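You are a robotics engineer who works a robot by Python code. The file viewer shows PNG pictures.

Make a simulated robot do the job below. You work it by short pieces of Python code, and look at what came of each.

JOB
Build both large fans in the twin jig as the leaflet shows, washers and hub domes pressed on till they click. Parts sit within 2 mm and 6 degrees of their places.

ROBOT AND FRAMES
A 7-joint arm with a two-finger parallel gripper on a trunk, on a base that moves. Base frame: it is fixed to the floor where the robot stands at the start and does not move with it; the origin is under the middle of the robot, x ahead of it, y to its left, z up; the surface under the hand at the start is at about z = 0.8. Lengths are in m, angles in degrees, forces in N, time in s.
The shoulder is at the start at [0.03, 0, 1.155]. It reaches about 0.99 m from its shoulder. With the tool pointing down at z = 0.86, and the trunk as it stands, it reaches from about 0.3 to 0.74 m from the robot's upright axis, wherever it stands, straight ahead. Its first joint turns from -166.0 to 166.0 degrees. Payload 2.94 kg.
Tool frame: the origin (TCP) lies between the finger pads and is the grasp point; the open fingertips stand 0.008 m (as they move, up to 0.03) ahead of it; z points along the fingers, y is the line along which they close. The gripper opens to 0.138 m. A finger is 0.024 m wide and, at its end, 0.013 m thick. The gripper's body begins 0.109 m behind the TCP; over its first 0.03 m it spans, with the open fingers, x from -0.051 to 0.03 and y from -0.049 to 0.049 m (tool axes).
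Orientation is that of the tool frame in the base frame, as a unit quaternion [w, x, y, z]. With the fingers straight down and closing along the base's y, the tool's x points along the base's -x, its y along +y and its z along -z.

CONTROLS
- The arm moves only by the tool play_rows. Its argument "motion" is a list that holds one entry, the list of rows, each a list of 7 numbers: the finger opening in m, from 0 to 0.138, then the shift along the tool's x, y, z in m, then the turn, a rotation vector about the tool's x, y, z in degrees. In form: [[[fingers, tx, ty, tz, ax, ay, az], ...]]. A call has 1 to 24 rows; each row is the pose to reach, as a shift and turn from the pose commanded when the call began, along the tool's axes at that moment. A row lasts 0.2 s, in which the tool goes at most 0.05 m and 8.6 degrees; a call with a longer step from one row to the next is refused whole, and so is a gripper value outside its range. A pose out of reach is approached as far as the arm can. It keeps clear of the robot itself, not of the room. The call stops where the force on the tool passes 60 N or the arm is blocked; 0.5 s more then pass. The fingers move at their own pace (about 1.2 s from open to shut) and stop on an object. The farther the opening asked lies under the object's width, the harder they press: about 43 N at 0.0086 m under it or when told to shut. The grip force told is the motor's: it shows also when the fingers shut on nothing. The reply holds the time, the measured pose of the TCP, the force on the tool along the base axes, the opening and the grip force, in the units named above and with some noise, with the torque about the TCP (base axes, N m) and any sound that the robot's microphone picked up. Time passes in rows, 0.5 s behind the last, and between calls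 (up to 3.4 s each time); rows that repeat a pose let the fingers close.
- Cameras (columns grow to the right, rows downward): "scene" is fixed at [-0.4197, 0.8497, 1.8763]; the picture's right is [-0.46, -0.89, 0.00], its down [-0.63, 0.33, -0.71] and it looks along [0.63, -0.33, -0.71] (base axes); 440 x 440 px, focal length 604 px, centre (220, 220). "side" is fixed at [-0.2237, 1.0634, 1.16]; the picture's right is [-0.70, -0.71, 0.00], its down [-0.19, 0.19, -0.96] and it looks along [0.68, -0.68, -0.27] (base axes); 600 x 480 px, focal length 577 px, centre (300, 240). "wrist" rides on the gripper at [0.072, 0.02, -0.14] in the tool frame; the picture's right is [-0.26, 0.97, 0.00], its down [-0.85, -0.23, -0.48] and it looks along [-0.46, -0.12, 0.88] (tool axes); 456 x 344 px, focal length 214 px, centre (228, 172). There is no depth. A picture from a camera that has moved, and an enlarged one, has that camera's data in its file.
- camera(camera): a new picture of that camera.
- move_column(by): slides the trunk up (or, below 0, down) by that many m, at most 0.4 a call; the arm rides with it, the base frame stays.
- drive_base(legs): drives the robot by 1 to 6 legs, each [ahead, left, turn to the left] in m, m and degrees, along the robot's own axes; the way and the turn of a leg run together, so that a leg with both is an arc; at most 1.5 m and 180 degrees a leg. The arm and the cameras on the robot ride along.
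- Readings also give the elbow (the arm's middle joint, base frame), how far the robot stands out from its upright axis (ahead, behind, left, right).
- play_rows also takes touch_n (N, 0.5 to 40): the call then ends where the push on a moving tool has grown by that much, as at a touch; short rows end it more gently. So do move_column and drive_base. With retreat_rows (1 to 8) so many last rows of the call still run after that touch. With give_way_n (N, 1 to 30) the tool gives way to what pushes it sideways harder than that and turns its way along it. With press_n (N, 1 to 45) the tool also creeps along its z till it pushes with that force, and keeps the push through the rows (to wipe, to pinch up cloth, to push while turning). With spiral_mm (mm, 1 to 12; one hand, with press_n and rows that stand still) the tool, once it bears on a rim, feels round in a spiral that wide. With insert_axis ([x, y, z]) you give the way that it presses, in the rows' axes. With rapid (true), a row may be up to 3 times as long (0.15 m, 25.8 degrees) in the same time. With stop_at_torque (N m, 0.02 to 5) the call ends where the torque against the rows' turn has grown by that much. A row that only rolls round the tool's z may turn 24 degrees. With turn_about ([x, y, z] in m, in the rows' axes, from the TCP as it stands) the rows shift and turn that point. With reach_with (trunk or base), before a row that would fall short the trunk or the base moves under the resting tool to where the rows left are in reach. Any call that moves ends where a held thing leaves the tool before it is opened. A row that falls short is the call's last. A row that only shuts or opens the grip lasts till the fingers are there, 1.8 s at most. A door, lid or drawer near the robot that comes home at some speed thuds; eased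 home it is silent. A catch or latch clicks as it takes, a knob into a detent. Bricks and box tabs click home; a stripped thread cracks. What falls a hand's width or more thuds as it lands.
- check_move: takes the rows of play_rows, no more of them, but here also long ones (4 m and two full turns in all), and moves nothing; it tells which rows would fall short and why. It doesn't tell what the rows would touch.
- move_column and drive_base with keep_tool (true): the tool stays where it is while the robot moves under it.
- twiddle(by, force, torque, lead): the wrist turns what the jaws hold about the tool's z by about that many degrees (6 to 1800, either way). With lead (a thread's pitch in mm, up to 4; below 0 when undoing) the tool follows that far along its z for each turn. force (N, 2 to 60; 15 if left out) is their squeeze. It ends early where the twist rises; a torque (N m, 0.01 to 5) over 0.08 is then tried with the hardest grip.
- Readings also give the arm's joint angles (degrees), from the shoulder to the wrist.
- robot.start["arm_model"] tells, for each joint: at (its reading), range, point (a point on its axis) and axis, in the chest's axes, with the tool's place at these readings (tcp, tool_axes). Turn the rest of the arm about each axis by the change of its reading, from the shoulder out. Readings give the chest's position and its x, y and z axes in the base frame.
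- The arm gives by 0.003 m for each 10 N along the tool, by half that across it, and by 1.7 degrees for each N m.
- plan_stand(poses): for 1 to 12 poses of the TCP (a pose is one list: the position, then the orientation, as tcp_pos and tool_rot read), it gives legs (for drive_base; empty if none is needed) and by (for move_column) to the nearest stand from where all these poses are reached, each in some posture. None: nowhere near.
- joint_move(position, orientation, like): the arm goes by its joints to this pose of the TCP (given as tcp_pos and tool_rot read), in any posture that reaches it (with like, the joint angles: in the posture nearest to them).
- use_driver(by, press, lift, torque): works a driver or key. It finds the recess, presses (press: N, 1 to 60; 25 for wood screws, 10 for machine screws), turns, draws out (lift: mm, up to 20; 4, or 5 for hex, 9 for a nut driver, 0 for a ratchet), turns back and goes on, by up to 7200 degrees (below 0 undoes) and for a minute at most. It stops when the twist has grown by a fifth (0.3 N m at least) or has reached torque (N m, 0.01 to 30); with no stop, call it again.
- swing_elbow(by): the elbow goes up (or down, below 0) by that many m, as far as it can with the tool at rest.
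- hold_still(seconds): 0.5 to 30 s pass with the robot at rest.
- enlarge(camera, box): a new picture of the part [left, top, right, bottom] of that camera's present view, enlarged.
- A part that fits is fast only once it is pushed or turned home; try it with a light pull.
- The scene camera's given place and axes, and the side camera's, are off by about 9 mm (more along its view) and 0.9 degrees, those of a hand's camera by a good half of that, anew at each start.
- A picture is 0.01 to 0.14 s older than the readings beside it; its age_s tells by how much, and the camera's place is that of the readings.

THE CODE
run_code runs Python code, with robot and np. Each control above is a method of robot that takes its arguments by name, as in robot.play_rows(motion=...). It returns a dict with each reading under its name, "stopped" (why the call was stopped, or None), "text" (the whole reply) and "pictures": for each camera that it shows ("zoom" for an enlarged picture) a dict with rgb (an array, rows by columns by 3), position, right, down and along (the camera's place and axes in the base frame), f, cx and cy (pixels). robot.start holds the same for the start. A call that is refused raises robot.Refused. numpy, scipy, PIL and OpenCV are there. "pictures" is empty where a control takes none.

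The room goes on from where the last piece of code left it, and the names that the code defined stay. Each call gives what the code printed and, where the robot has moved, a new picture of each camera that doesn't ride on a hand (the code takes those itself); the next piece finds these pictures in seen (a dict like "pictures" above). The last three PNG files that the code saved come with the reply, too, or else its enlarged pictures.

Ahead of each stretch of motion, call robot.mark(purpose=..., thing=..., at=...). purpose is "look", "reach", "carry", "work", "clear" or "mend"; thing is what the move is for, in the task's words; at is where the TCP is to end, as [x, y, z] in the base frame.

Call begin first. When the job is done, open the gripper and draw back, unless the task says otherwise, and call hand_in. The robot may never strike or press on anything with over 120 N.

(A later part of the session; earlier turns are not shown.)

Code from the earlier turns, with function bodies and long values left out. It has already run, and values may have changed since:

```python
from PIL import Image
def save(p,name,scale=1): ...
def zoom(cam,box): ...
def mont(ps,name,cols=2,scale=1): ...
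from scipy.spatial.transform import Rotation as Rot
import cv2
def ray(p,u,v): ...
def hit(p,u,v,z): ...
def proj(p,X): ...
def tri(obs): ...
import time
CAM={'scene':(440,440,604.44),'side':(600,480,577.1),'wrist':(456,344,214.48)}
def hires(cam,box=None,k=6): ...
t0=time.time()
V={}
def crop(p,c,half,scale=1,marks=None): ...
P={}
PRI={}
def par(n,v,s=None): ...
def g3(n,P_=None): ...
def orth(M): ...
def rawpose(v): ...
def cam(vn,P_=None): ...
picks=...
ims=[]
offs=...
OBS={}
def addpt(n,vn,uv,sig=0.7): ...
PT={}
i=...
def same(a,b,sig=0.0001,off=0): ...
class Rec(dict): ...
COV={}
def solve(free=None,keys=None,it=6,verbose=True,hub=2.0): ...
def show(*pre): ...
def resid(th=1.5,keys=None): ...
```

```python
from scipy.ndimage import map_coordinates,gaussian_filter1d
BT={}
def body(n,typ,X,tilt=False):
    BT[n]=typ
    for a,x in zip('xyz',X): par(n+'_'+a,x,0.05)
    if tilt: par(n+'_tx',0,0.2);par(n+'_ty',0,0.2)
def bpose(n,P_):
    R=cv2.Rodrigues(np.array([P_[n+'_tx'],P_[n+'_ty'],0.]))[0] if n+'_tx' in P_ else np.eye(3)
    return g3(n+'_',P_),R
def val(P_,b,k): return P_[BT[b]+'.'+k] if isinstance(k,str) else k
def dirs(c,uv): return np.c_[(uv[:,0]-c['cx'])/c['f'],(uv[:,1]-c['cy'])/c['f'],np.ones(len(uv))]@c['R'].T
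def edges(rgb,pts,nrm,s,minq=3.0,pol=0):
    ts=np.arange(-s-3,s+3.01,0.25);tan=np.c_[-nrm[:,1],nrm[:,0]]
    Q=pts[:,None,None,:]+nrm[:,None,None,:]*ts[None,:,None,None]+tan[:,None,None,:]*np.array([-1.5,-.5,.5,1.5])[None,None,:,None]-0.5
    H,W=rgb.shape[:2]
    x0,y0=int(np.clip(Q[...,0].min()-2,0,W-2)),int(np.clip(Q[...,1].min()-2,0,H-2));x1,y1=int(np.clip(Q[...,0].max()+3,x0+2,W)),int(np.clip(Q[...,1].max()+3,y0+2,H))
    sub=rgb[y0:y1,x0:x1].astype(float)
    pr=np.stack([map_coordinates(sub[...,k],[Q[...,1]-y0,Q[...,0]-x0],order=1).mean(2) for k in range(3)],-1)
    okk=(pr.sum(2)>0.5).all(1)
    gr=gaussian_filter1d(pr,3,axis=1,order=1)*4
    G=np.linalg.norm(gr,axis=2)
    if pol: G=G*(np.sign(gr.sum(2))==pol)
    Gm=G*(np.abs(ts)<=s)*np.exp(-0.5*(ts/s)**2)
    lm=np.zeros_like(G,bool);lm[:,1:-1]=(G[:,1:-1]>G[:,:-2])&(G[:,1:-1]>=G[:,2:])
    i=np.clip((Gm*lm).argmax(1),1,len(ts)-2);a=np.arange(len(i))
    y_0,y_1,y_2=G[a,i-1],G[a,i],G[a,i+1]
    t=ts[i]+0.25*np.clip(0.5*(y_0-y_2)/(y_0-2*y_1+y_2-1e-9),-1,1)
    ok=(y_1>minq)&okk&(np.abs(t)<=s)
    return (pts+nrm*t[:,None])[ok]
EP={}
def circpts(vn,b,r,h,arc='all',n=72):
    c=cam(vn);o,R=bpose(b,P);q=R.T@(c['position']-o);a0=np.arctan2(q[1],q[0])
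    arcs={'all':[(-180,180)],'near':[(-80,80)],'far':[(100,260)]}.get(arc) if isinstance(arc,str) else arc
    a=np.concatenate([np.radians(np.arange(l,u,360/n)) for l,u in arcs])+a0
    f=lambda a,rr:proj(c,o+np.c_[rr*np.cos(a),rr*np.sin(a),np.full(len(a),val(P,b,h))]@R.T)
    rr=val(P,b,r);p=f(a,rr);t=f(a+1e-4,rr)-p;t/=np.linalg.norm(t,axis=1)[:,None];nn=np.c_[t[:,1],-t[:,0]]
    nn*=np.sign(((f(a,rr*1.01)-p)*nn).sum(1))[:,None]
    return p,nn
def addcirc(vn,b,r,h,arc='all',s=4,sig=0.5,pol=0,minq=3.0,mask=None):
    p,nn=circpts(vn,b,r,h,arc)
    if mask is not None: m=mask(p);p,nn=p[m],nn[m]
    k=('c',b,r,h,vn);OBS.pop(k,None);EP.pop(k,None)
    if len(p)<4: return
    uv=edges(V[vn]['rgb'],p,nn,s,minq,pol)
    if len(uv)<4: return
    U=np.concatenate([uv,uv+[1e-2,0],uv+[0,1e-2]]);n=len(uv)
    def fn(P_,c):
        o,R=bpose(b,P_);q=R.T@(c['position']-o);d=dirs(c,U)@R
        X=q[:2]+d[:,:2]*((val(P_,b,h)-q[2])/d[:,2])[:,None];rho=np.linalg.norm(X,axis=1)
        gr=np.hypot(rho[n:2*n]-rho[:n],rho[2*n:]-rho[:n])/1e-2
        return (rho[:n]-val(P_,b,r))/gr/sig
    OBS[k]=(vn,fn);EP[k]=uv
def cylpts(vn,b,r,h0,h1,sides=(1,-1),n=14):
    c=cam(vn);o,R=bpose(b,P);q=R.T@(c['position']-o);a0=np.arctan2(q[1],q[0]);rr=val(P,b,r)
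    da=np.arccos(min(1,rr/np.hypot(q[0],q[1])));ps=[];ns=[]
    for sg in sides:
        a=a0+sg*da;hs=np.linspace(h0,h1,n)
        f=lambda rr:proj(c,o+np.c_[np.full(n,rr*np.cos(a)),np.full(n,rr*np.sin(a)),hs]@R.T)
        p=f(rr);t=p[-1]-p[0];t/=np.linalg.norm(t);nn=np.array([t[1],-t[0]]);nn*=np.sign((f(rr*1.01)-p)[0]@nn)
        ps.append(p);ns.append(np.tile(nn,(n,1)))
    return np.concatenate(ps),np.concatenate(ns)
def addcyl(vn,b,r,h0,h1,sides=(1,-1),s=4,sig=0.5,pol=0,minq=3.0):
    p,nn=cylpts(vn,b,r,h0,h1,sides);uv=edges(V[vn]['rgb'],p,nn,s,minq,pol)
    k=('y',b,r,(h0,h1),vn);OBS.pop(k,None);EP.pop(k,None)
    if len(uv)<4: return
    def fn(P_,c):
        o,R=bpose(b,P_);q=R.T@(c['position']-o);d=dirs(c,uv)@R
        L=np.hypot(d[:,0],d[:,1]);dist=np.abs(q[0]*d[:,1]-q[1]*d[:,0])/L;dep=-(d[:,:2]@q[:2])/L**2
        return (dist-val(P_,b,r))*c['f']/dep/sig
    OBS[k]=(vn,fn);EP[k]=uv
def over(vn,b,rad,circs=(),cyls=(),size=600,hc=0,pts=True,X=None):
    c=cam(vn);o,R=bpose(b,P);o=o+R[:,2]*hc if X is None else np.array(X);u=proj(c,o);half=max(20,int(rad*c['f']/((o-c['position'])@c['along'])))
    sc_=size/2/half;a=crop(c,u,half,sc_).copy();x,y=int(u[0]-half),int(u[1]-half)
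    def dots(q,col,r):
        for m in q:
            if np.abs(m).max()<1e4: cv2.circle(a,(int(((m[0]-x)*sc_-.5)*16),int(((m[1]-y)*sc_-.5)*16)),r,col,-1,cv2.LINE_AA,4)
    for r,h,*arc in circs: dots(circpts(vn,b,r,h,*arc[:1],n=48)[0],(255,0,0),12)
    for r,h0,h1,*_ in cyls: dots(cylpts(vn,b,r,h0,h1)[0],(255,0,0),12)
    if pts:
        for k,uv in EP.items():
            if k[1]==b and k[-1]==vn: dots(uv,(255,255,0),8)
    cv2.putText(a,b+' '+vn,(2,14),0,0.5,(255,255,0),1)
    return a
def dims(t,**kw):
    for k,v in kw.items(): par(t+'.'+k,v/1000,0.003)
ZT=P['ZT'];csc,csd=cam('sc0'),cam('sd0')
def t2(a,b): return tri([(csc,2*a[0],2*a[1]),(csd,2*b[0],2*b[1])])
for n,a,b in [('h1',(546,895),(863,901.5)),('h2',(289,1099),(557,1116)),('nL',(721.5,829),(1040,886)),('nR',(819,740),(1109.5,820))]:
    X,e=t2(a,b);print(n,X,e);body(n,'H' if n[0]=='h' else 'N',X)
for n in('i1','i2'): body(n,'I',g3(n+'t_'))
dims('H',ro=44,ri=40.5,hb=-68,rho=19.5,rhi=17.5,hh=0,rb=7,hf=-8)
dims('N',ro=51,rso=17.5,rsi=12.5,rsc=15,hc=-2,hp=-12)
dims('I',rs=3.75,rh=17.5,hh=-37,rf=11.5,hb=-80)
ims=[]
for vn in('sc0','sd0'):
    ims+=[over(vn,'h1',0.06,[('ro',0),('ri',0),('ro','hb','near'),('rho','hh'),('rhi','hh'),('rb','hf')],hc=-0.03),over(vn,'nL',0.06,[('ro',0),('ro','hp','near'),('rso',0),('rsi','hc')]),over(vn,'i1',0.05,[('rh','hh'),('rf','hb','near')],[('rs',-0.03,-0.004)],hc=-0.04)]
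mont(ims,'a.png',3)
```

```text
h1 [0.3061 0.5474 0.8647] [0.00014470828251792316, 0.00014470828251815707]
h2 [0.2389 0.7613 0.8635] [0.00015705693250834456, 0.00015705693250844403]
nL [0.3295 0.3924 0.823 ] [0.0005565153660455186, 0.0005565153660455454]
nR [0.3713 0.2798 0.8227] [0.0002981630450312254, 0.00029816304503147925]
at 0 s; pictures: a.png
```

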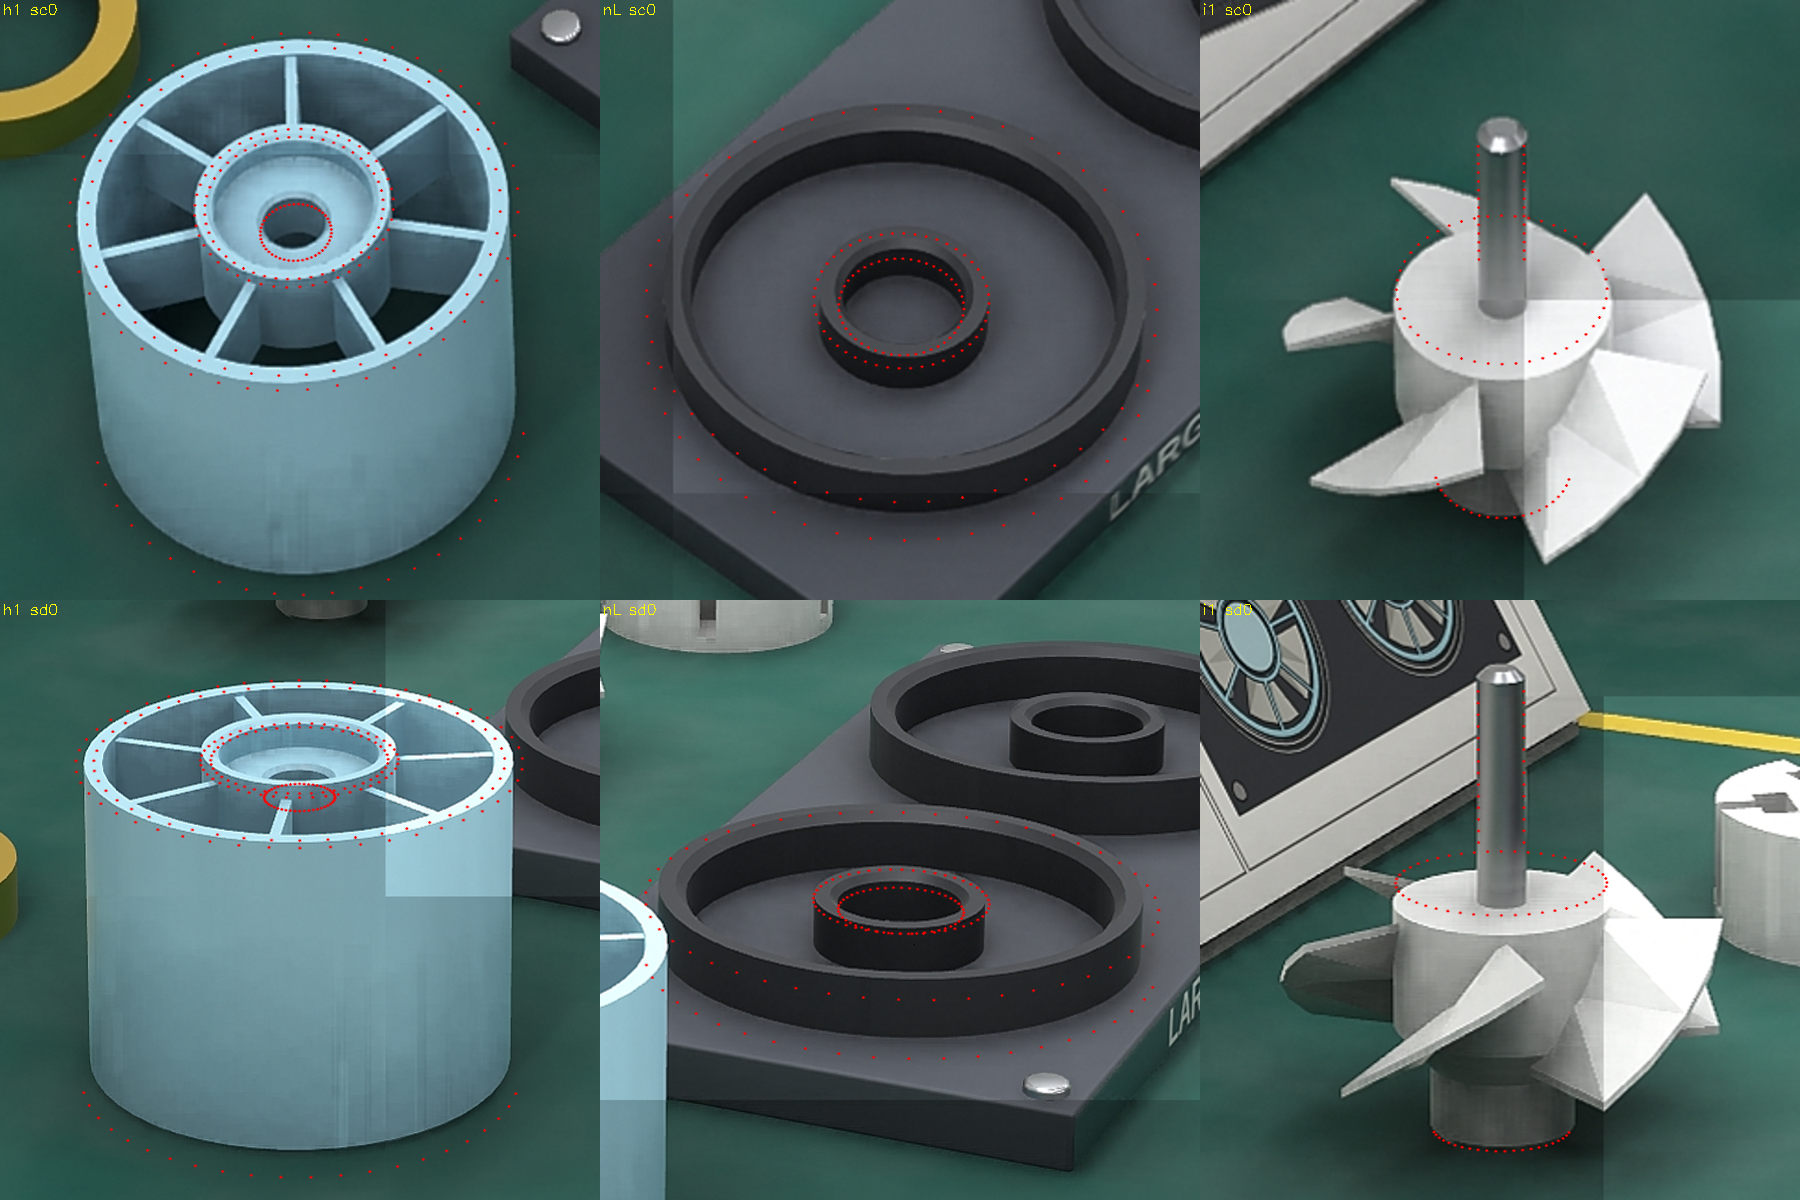

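```python
dims('H',ro=42.6,ri=39.2,hb=-62.3,rho=19.3,hh=1.5,rb=6.2,hf=-5.5)
dims('N',ro=48,ho=2,ri=43,hi=0.3,rso=17,rsi=12.2,hc=-1.7,hp=-10)
dims('I',rs=4,rh=18,hh=-40,rf=11.9,hb=-79.5)
for n in('nL','nR'): P[n+'_z']=0.8235;P[n+'_x']+=0.0015;P[n+'_y']-=0.001
P['h2_z']=P['h1_z']=0.8643
FEAT={'H':([('ro',0,'all',-1),('ri',0,'all',1),('ro','hb','near',-1),('rho','hh','all',-1)],[('ro',-0.055,-0.006,-1)]),
'N':([('ro','ho','near',-1),('ro','hp','near',1),('ri','hi','far',1),('rso',0,'near',-1),('rso','hp',[(-60,60)],1),('rsi','hc','far',1)],[]),
'I':([('rh','hh','all',0),('rf','hb','near',-1)],[('rs',-0.03,-0.004,0)])}
def detect(vn,b,s=4,skip=(),sig=0.5):
    cs,ys=FEAT[BT[b]]
    for r,h,arc,pol in cs:
        if (r,h) not in skip: addcirc(vn,b,r,h,arc,s,sig,pol,minq=2)
    for r,h0,h1,pol in ys:
        if r not in skip: addcyl(vn,b,r,h0,h1,s=s,sig=sig,pol=pol)
def ov(vn,b,rad,hc=0,size=600): return over(vn,b,rad,*FEAT[BT[b]],hc=hc,size=size)
iscam=lambda n:n.split('_')[0] in CAM or n.split('_')[0] in V
for s in (6,4,2.5):
    for b in('h1','h2','nL','nR','i1','i2'):
        for vn in('sc0','sd0'): detect(vn,b,s,skip=[('rf','hb')] if vn=='sc0' else ())
    detect('w0','i2',s,skip=[('rf','hb')])
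    solve(free=(lambda n:not iscam(n)) if s==6 else None)
show('H.','N.','I.','h1','h2','nL','nR','i1_','i2_','ZT','scene','side','wrist');resid(1.2)
ims=[]
for vn in('sc0','sd0'): ims+=[ov(vn,'h2',0.06,-0.03),ov(vn,'nR',0.06),ov(vn,'i2',0.05,-0.04)]
mont(ims,'a.png',3)
```

```text
rms 0.5832767798291402 n 100 step 1.313578443697602e-06
rms 0.4953824587008349 n 121 step 1.4620430441866765e-06
rms 0.444180343385354 n 121 step 8.250849152176147e-07
H.ro=42.23(0.23)  H.ri=38.56(0.21)  H.hb=-63.35(0.35)  H.rho=19.14(0.11)  H.rhi=17.50(0.00)  H.hh=2.01(0.04)  H.rb=6.20(0.00)  H.hf=-5.50(0.00)
N.ro=48.18(0.27)  N.rso=17.03(0.11)  N.rsi=12.33(0.11)  N.rsc=15.00(0.00)  N.hc=-1.46(0.09)  N.hp=-9.96(0.08)  N.ho=2.05(0.07)  N.ri=42.67(0.25)  N.hi=0.03(0.09)
I.rs=4.01(0.04)  I.rh=18.11(0.11)  I.hh=-40.35(2.12)  I.rf=12.05(0.21)  I.hb=-79.15(2.12)
h1_x=306.26(3.60)  h1_y=548.06(3.70)  h1_z=865.66(4.00)
h2_x=237.54(3.92)  h2_y=762.27(4.28)  h2_z=865.70(4.00)
nL_x=331.72(3.48)  nL_y=391.00(3.46)  nL_z=823.39(4.14)
nR_x=373.54(3.50)  nR_y=277.90(3.43)  nR_z=823.33(4.14)
i1_x=494.56(3.75)  i1_y=359.20(3.59)  i1_z=881.75(4.64)
i2_x=700.38(4.45)  i2_y=4.38(4.17)  i2_z=881.60(4.64)
ZT=801.25(4.21)
scene_dx=-0.02(4.90)  scene_rx=6.00(0.74)  scene_dy=2.52(3.63)  scene_ry=11.08(2.92)  scene_dz=4.85(6.31)  scene_rz=13.69(2.90)  scene_f=0.10(0.49)
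side_dx=5.99(5.07)  side_rx=1.09(0.41)  side_dy=-2.33(3.84)  side_ry=4.81(3.90)  side_dz=-7.84(5.56)  side_rz=0.59(1.20)  side_f=-0.09(0.43)
wrist_dx=0.82(3.66)  wrist_rx=-16.65(1.91)  wrist_dy=1.20(3.57)  wrist_ry=8.29(2.86)  wrist_dz=0.73(3.40)  wrist_rz=1.63(3.61)  wrist_f=-0.05(0.50)
('pt', 'jFR', 'sd0') 2 [1.9 1. ]
('c', 'nL', 'rso', 'hp', 'sd0') 21 (-0.12, 1.31)
('c', 'nR', 'rso', 'hp', 'sd0') 15 (0.88, 2.38)
at 0 s; pictures: a.png
```

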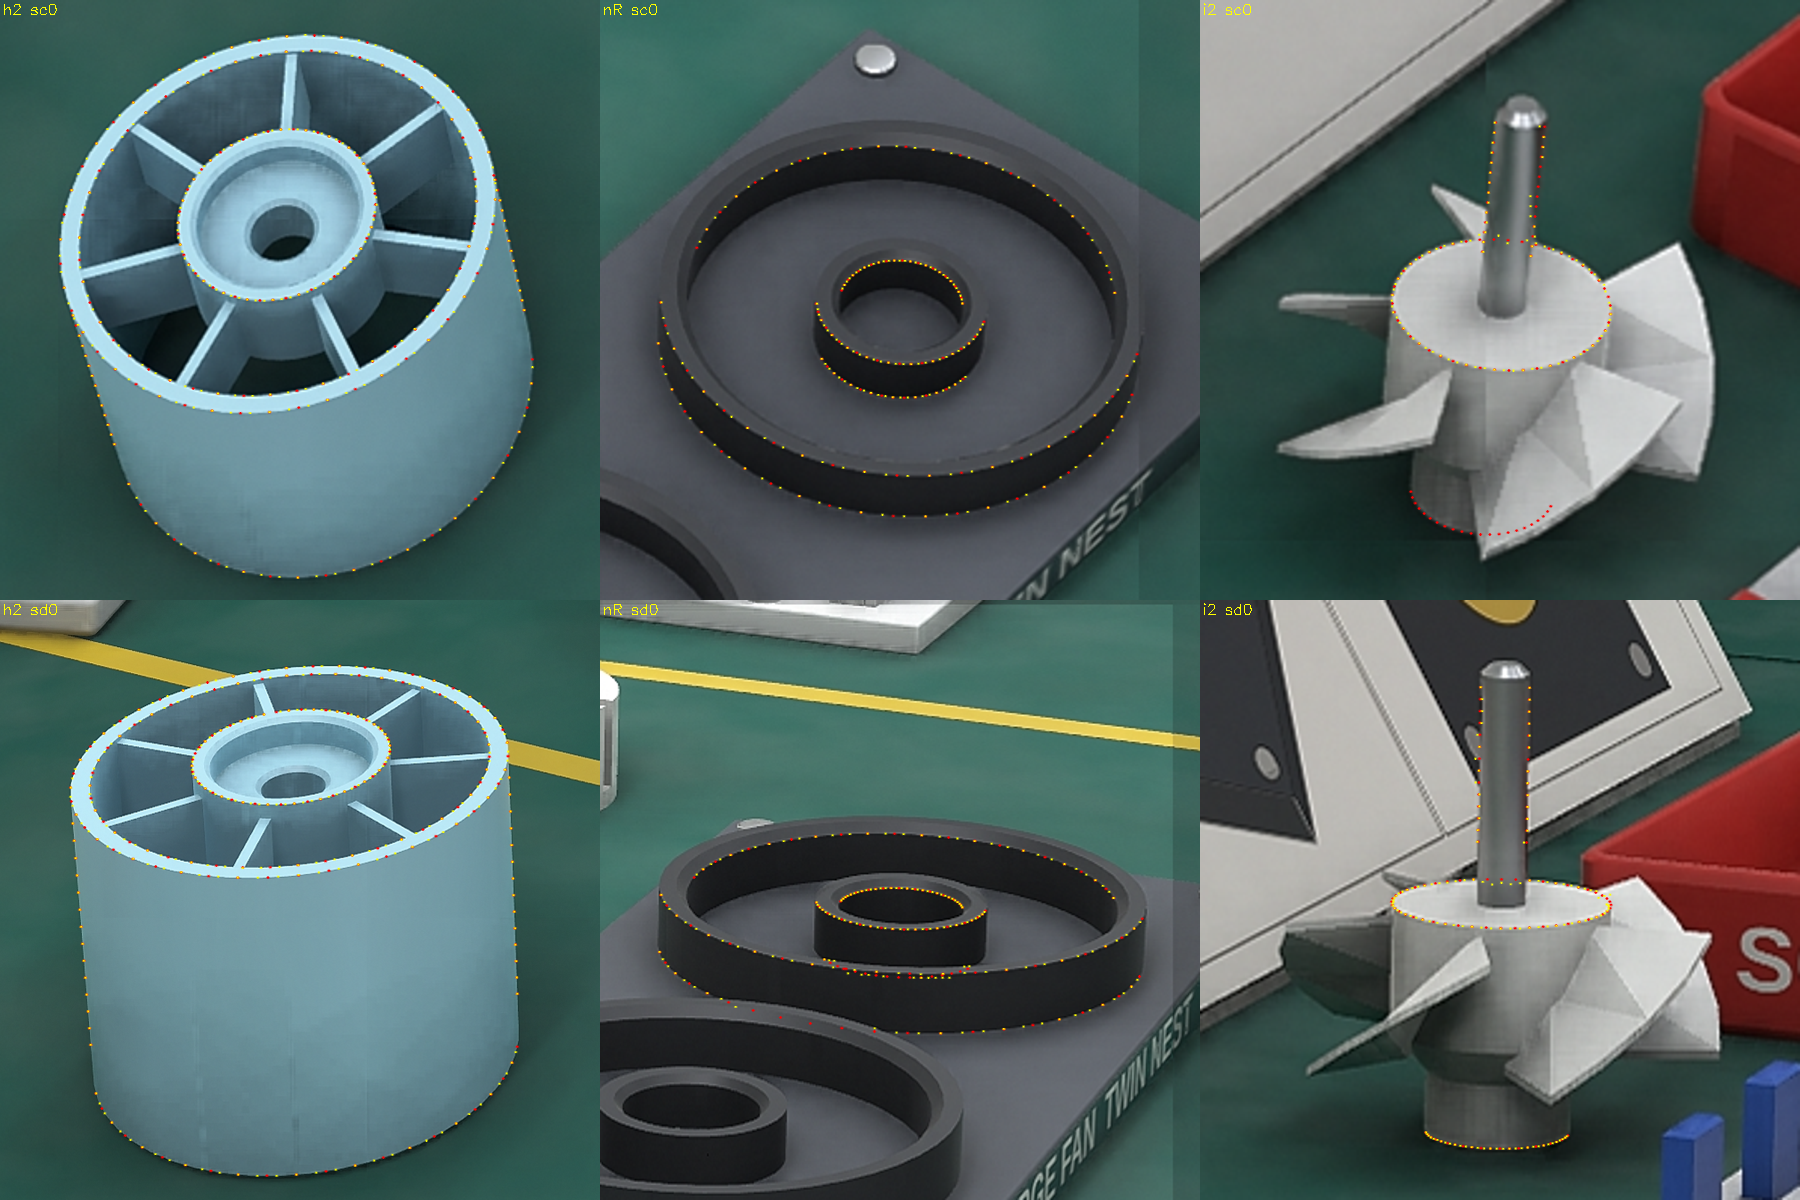

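```python
for k in [('c','nL','rso','hp','sd0'),('c','nR','rso','hp','sd0'),('pt','jFR','sd0')]: OBS.pop(k,None);EP.pop(k,None)
for n in('i1','i2'):
    for a in 'xyz': same(n+'_'+a,n+'t_'+a,0.0002)
same('h1_z','h2_z');same('nL_z','nR_z');same('i1_z','i2_z')
solve()
tv=g3('nL_')-g3('nR_');tv[2]=0;print(np.linalg.norm(tv));tv/=np.linalg.norm(tv);nv=np.array([tv[1],-tv[0],0]);print(nv,np.degrees(np.arctan2(nv[1],nv[0])))
def rect(vn,o,ex,ey,w,h,res):
    c=cam(vn);xs=(np.arange(int(w/res))+.5)*res-w/2;ys=h/2-(np.arange(int(h/res))+.5)*res
    X=o+xs[None,:,None]*ex+ys[:,None,None]*ey;uv=(proj(c,X)-0.5).astype(np.float32)
    return cv2.remap(c['rgb'],uv[...,0],uv[...,1],cv2.INTER_CUBIC)
up=g3('l1TL_')-g3('l1BL_');print(up,np.linalg.norm(up),up@tv);up/=np.linalg.norm(up)
for n in ('l1TL','l1BL','l2TL','l2L','l2R','i1','i2','h1','h2','nL','nR','t1','t3'): X=g3(n+'_');print(n,X@nv,X@tv,X[2])
A=rect('sc0',g3('l1BL_')-tv*0.345+up*0.05,-tv,up,0.15,0.1,0.000125)
B=rect('sd0',g3('l1BL_')-tv*0.21+up*0.15,-tv,up,0.44,0.32,0.00025)
mont([A],'a.png',1);mont([B],'b.png',1)
mont([rect('sc0',g3('h1_'),-tv,nv,.1,.1,.00022),rect('sc0',g3('h2_'),-tv,nv,.1,.1,.00022),rect('sc0',g3('i1_')+[0,0,-0.042],-tv,nv,.1,.1,.00022),rect('sc0',g3('i2_')+[0,0,-0.042],-tv,nv,.1,.1,.00022),
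crop(V['w0'],(790,1170),200,1.13),crop(V['w0'],(2060,870),200,1.13),crop(V['sd0'],(2450,570),70,3.2),crop(V['sd0'],(2680,560),70,3.2)],'c.png',4)
```

```text
rms 0.3741881571183583 n 121 step 1.2953113600801725e-06
0.12058029459210895
[0.938  0.3466 0.    ] 20.282204403127913
[0.1426 0.0526 0.2608] 0.3018755346000718 -0.0001117318259143381
l1TL 0.8241793037332943 0.36622172632810446 1.0677725833920257
l1BL 0.6722239835375381 0.3663334581540188 0.8069308563423003
l2TL 0.8816128839360424 -0.14323804567895473 1.0679742506604428
l2L 0.7308920204594617 -0.14334996526613597 0.8067154877129851
l2R 0.7305770896276285 -0.5650526427009303 0.8067213816898653
i1 0.5887246766403408 0.16528490754213374 0.8816551357923335
i2 0.6587139966123492 -0.23882759291185052 0.8816303121760746
h1 0.47756828880983876 0.40774242808012506 0.8656806975424819
h2 0.4873770745653289 0.6325512435285254 0.865680979710503
nL 0.4469832145855187 0.2515602413087353 0.8234121854063594
nR 0.44698321458551865 0.1309799467166263 0.8234016605605444
t1 0.3503412169194373 -0.07136451798631534 0.8015699824521265
t3 0.35037380584573774 0.5042373326854647 0.8015615459294768
at 0 s; pictures: a.png, b.png, c.png
```

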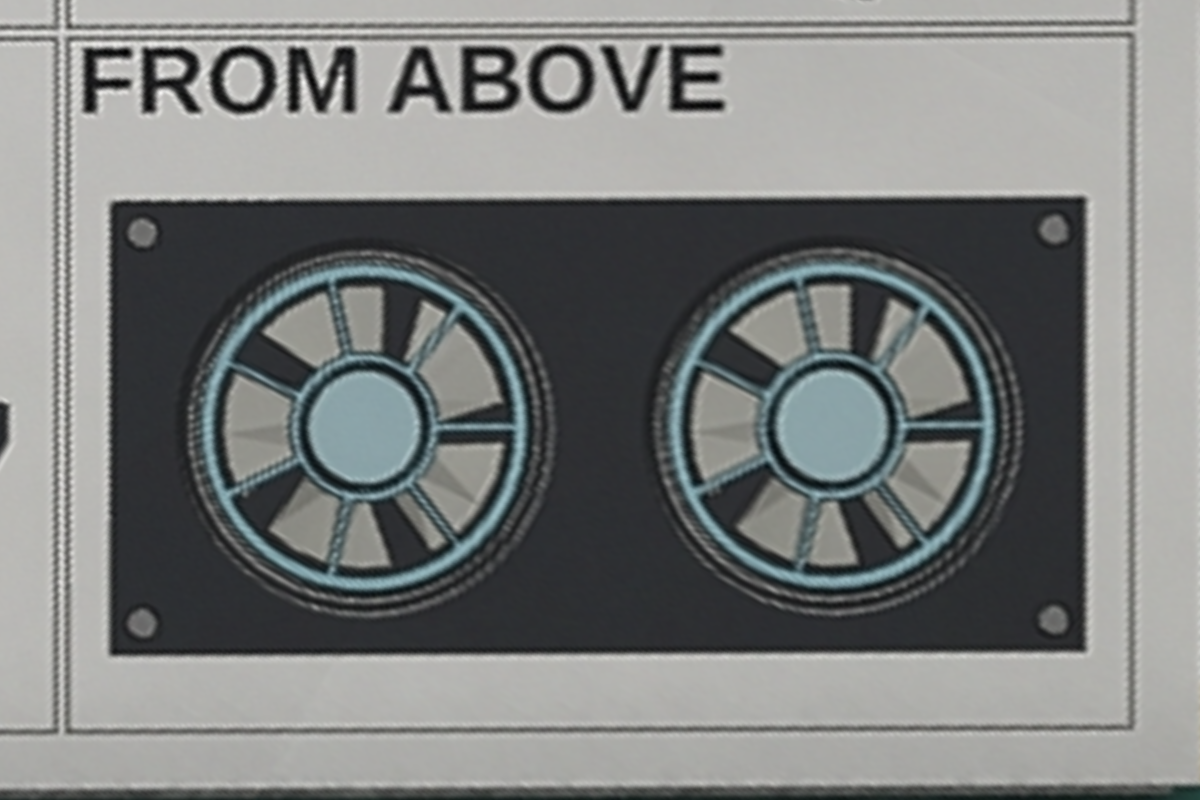

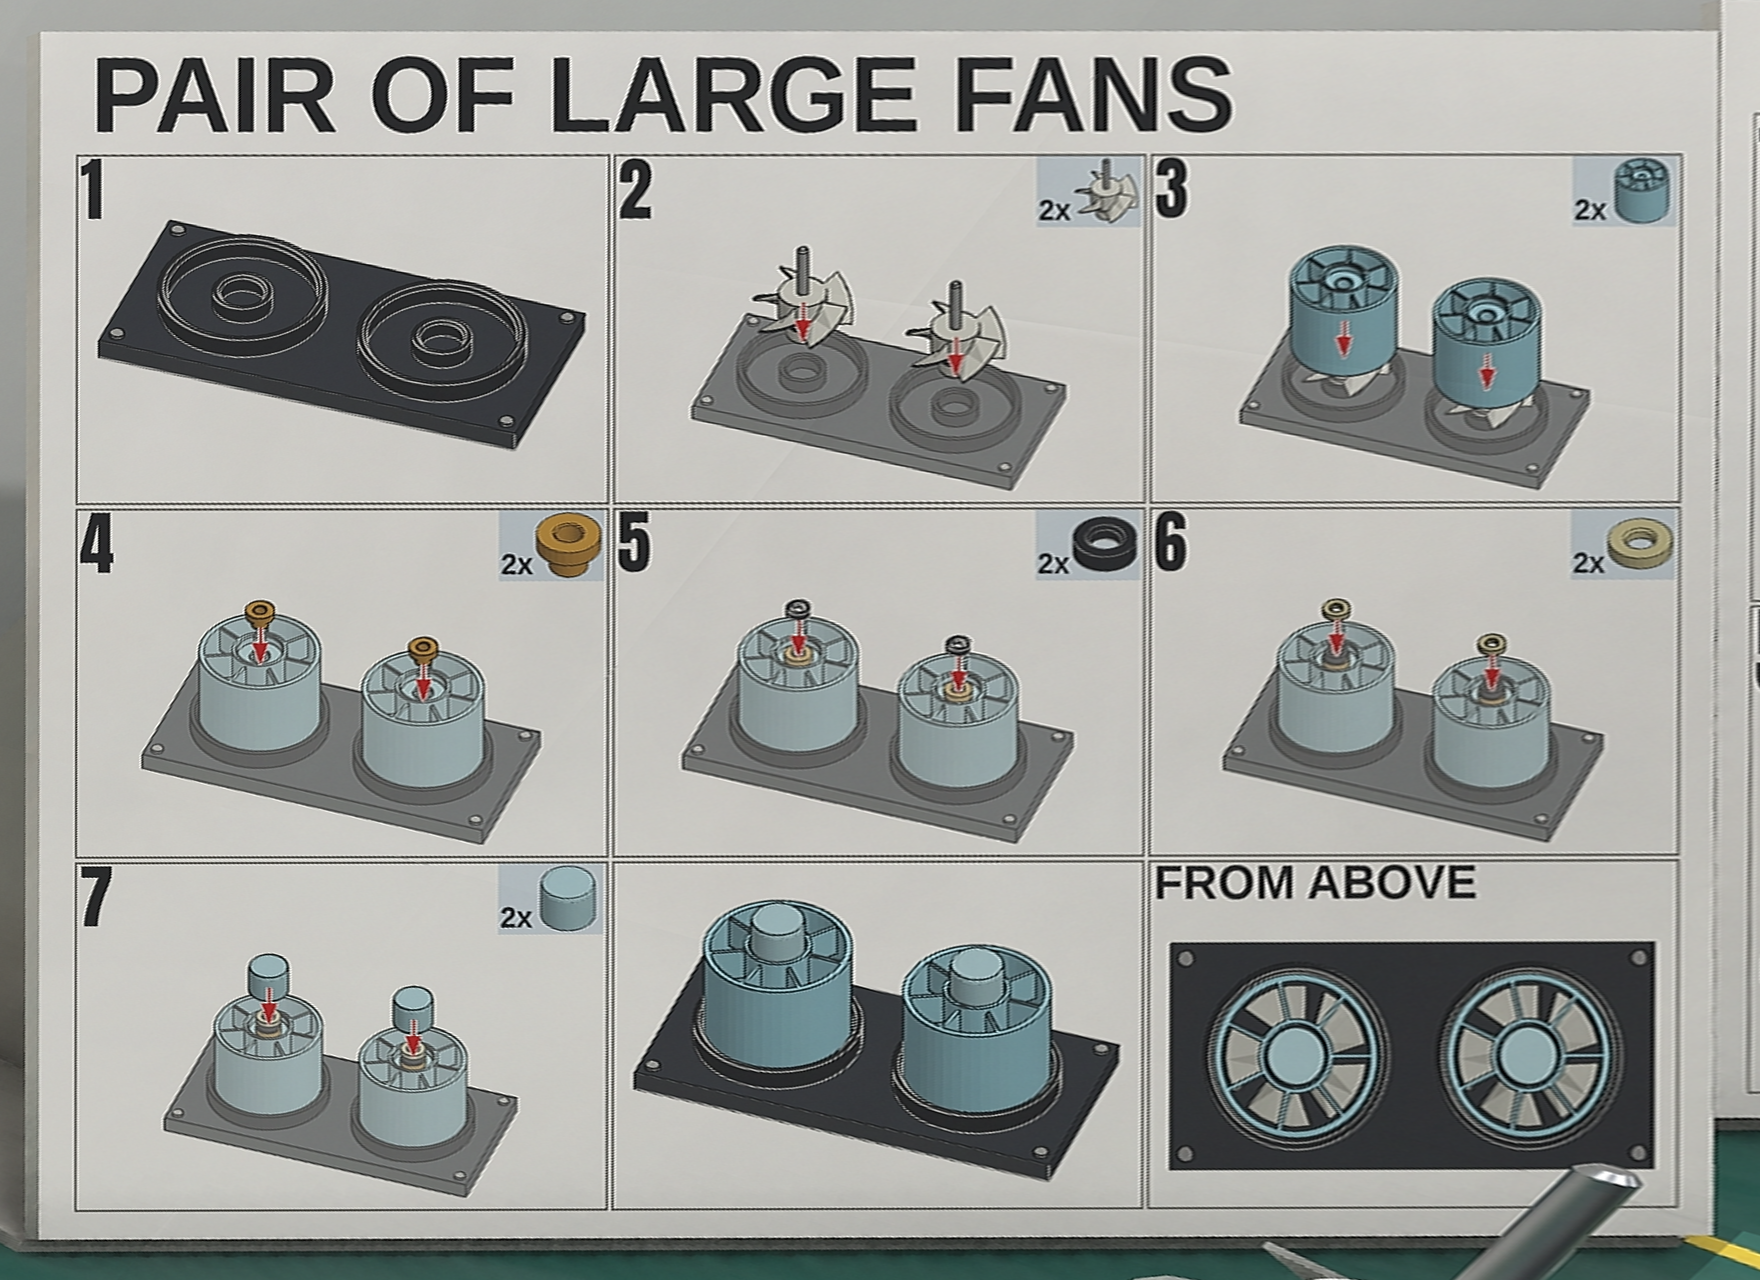

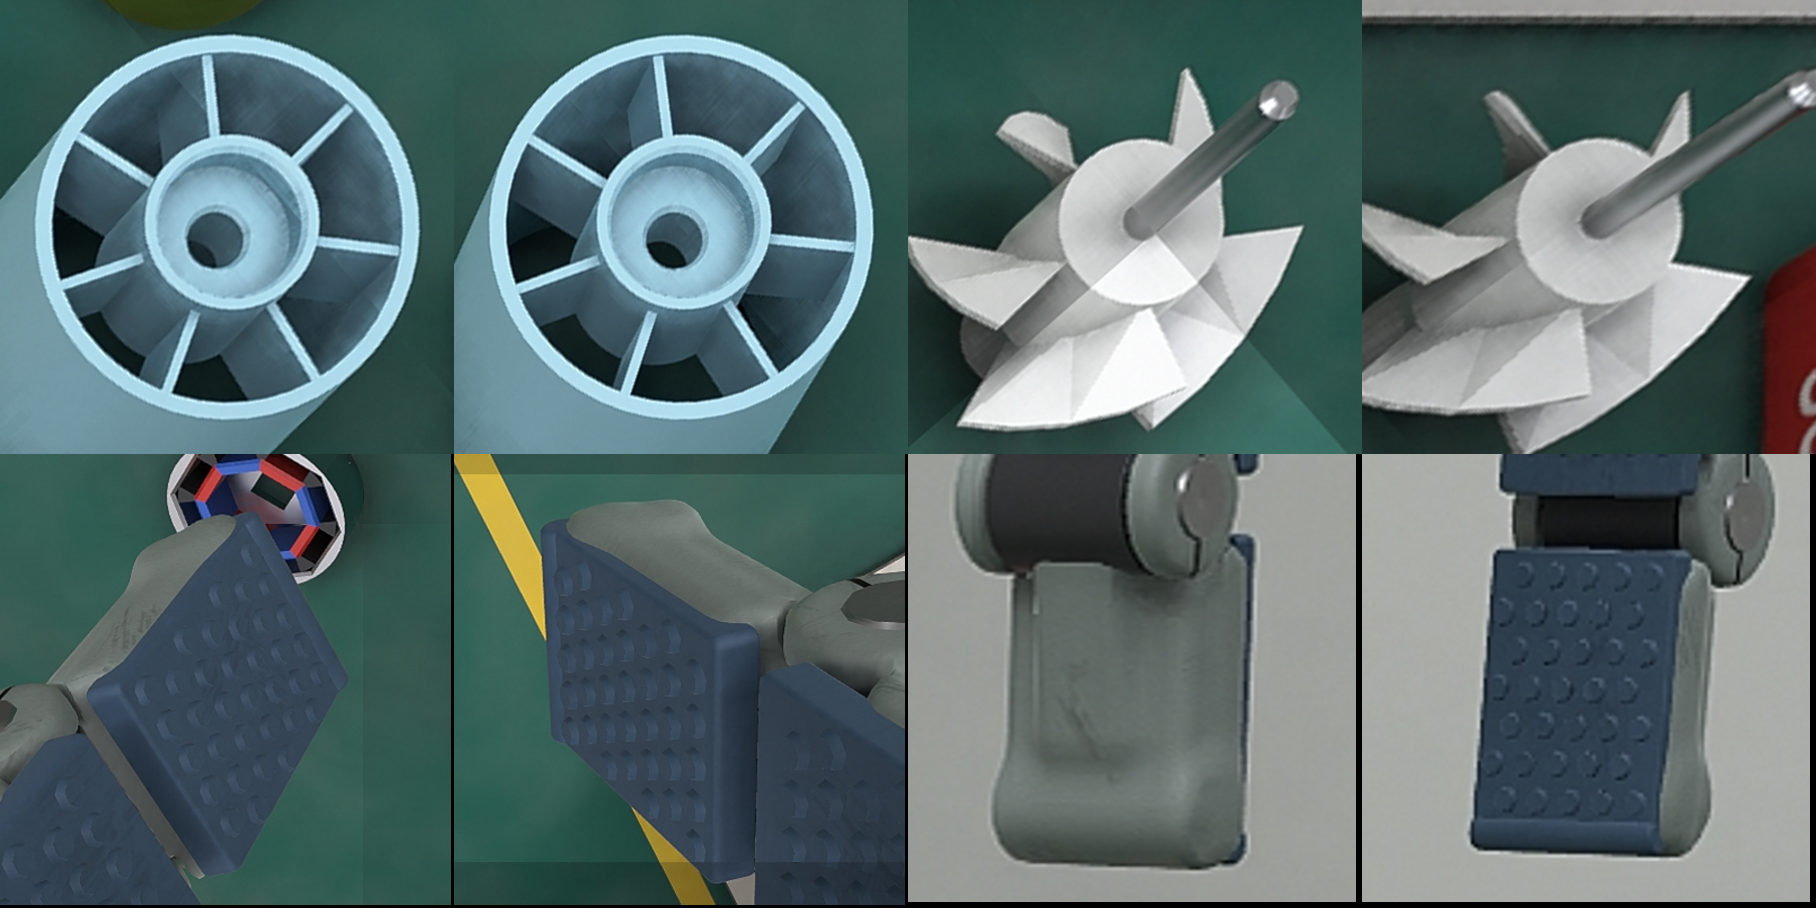

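```python
az,el=np.radians(15.13),np.radians(28.39)
_al=np.array([-np.sin(el)*np.cos(az),-np.sin(el)*np.sin(az),np.cos(el)]);_ri=np.array([-np.sin(az),np.cos(az),0])
RM=np.stack([_ri,np.cross(_al,_ri),_al],1);PM=np.array([0.0723,0.01955,-0.14])
def toolraw(v):
    p0,R0=rawpose(v);R=R0@RM.T;return p0-R@PM,R
def toolof(vn,P_=None):
    P_=P_ or P;p0,R0=rawpose(V[vn])
    if vn+'_dx' in P_: p0=p0+g3(vn+'_d',P_);R0=cv2.Rodrigues(g3(vn+'_r',P_))[0]@R0
    R=R0@RM.T;return p0-R@PM,R
def now():
    p=robot.camera(camera='wrist')['pictures']['wrist'];return toolraw({'raw':p})
def Rdown(yaw): return Rot.from_euler('z',yaw,degrees=True).as_matrix()@np.diag([-1.,1,-1])
def q2R(q): return Rot.from_quat([q[1],q[2],q[3],q[0]]).as_matrix()
def R2q(R): q=Rot.from_matrix(R).as_quat();return [float(q[3]),float(q[0]),float(q[1]),float(q[2])]
def rv(R): return Rot.from_matrix(R).as_rotvec(degrees=True)
def addtoolpt(n,vn,wv,X,uv,sig):
    def fn(P_,c):
        p,R=toolof(wv,P_);return (proj(c,p+R@(g3(X+'_',P_) if isinstance(X,str) else np.array(X)))-uv)/sig
    OBS[('tp',n,vn)]=(vn,fn)
for i,(X,uv) in enumerate([((.012,-.069,.008),(815.7,1022.2)),((-.012,-.069,.008),(899.7,1170.9)),((.012,.069,.008),(1937.9,732.8)),((-.012,.069,.008),(1946.7,924))]):
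    addtoolpt('tip%d'%i,'w0','w0',X,np.array(uv),8)
for i,(X,uv) in enumerate([((-.012,-.069,.008),(2610+(1471-1362)/3.2,490+(850-454)/3.2)),((.012,-.069,.008),(2610+(1655-1362)/3.2,490+(856-454)/3.2))]):
    addtoolpt('tip%d'%i,'sd0','w0',X,np.array(uv),3)
solve();show('wrist','i2_','ZT','H.ro');resid(0.8,[k for k in OBS if k[0]=='tp'])
LOG=[]
class St: pass
S=St();S.p,S.R=toolraw(V['w0']);S.R=Rdown(0);S.w=0.138
def rowsfor(poses):
    return [[float(w)]+[float(x) for x in S.R.T@(p-S.p)]+[float(x) for x in rv(S.R.T@R)] for p,R,w in poses]
def report(r):
    p,R=now();S.mp,S.mR=p,R;LOG.append((r['tcp_pos'],r['tool_rot'],p,R,r['joint angles'],r['width']))
    txt=[l for l in r['text'].split('\n') if not l.startswith(('elbow','stands','chest','tool_rot','trunk','robot x'))]
    print(' | '.join(txt));print('   meas',p,'err mm',(p-S.p)*1000,'rot err',np.round(rv(R@S.R.T),2))
def play(poses,**kw):
    r=robot.play_rows(motion=[rowsfor(poses)],**kw)
    S.p,S.R,S.w=np.array(poses[-1][0]),poses[-1][1],poses[-1][2]
    report(r);S.r=r;return r
def path(pts,R=None,w=None,vmax=0.045,acc=0.014,blend=0.04,rspan=(0,1),wspan=(0,0.7),nmin=2):
    R=S.R if R is None else R;w=S.w if w is None else w
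    pts=[S.p]+[np.array(p,float) for p in pts];C=[pts[0]]
    for a,b,c in zip(pts,pts[1:],pts[2:]):
        l1,l2=np.linalg.norm(b-a),np.linalg.norm(c-b);A=b+(a-b)*min(blend/l1,0.5);B=b+(c-b)*min(blend/l2,0.5)
        C+=[(1-t)**2*A+2*t*(1-t)*b+t*t*B for t in np.linspace(0,1,20)]
    C=np.array(C+[pts[-1]]);s=np.r_[0,np.cumsum(np.linalg.norm(np.diff(C,axis=0),axis=1)+1e-12)];L=s[-1];dv=rv(S.R.T@R)
    for n in range(nmin,60):
        k=np.arange(n);v=np.minimum(np.minimum((k+.5)*acc,(n-k-.5)*acc),vmax);u=np.cumsum(v)/v.sum()
        ur=np.clip((u-rspan[0])/(rspan[1]-rspan[0]),0,1)
        if v.sum()>=L and np.diff(np.r_[0,ur]).max()*np.linalg.norm(dv)<8.3: break
    uw=np.clip((u-wspan[0])/(wspan[1]-wspan[0]),0,1);ws=[];cur=S.w
    for x in uw:
        t=S.w+(w-S.w)*x
        if x>0 and abs(t-w)<0.0035: t=w
        if abs(t-cur)>=0.0035 or t==w: cur=t
        ws.append(cur)
    return [(np.array([np.interp(x*L,s,C[:,j]) for j in range(3)]),S.R@Rot.from_rotvec(dv*y,degrees=True).as_matrix(),z) for x,y,z in zip(u,ur,ws)]
def chk(poses): return robot.check_move(motion=[rowsfor(poses)])['text']
def mark(p,t,at): robot.mark(purpose=p,thing=t,at=[round(float(x),4) for x in at])
i2=g3('i2_');G=np.array([i2[0],i2[1],0.885])
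ps=path([G+[-0.015,0,0.11],G+[0,0,0.055]],Rdown(0),0.04)
print(len(ps),chk(ps+[(G,Rdown(0),0.04)]))
```

```text
rms 0.3783927987358868 n 121 step 7.847233627524888e-06
wrist_dx=-2.03(0.69)  wrist_rx=-18.83(1.59)  wrist_dy=0.23(0.59)  wrist_ry=9.49(2.24)  wrist_dz=5.22(0.79)  wrist_rz=2.59(2.98)  wrist_f=-0.08(0.50)
i2_x=701.65(1.39)  i2_y=1.55(0.94)  i2_z=878.13(1.38)
ZT=797.84(1.66)
H.ro=42.20(0.18)
10 every row is in reach
at 0 s; pictures: scene, side
```

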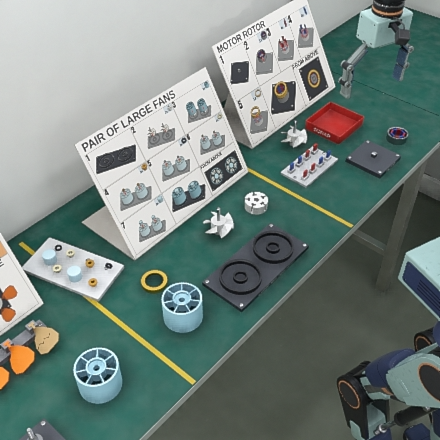

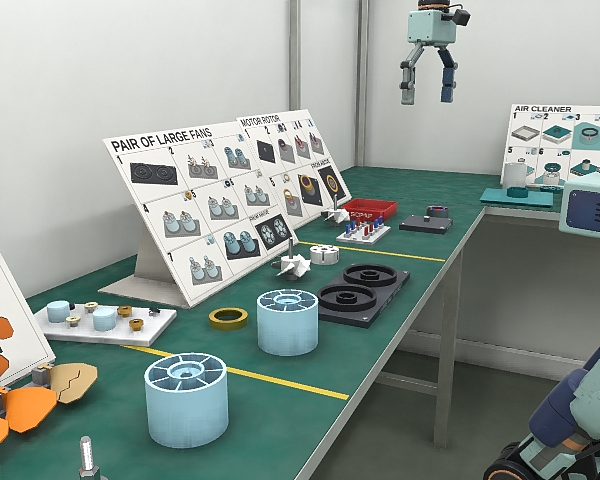

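```python
G=np.array([i2[0],i2[1],0.882])
mark('reach','impeller for the right fan',G)
ps=path([G+[-0.015,0,0.11],G+[0,0,0.045]],Rdown(0),0.04)
r=play(ps)
def newview(vn,camn,box=None):
    V[vn]=hires(camn,box)
    if camn=='wrist':
        for a in 'xyz': par(vn+'_d'+a,0,0.0002);par(vn+'_r'+a,0,0.0003)
        V[vn]['w']=S.r['width']
    return V[vn]
def boxat(camn,X,rad):
    if camn=='wrist':
        p=robot.camera(camera='wrist')['pictures']['wrist'];V['tmp']=dict(raw=p,cam='wrist',f=CAM['wrist'][2]*6,cx=228*6,cy=172*6,rgb=None);c=cam('tmp')
    else: c=cam({'scene':'sc0','side':'sd0'}[camn])
    X=np.atleast_2d(X);u=proj(c,X)/6;h=(rad*c['f']/((X-c['position'])@c['along'])/6)[:,None]
    return list((u-h).min(0))+list((u+h).max(0))
for a in 'xyz': par('w0_d'+a,0,0.0002);par('w0_r'+a,0,0.0003)
newview('w1','wrist')
newview('sd1','side',boxat('side',[S.p+[0,0,0.14],S.p-[0,0,0.03]],0.06));newview('sc1','scene',boxat('scene',[S.p+[0,0,0.14],S.p-[0,0,0.03]],0.06))
print(toolraw(V['w1']))
save(V['w1'],'a.png',0.5)
mont([ov('w1','i2',0.05,-0.04),over('sd1','i2',0.13,X=S.p+[0,0,0.07]),over('sc1','i2',0.13,X=S.p+[0,0,0.07])],'b.png',3)
```

```text
t: 2.7 | tcp_pos: [0.7014, 0.0012, 0.9279] | wrist_force: [-0.2, 0.0, 0.4] | wrist_torque: [-0.04, 0.02, 0.05] | width: 0.04 | grasp_force: 0.0 | joint angles: [-0.2, 61.6, 0.1, 49.9, -0.2, 68.4, 0.3] | joints allow a turn about the tool's z of: [190.0, -190.0]
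   meas [0.7009 0.0006 0.9262] err mm [-0.7111 -0.9875 -0.8076] rot err [-0.18 -0.1  -0.03]
(array([0.7009, 0.0006, 0.9262]), array([[-1.    ,  0.0005,  0.0018],
       [ 0.0005,  1.    , -0.0032],
       [-0.0018, -0.0032, -1.    ]]))
at 3 s; pictures: scene, side, a.png, b.png
```

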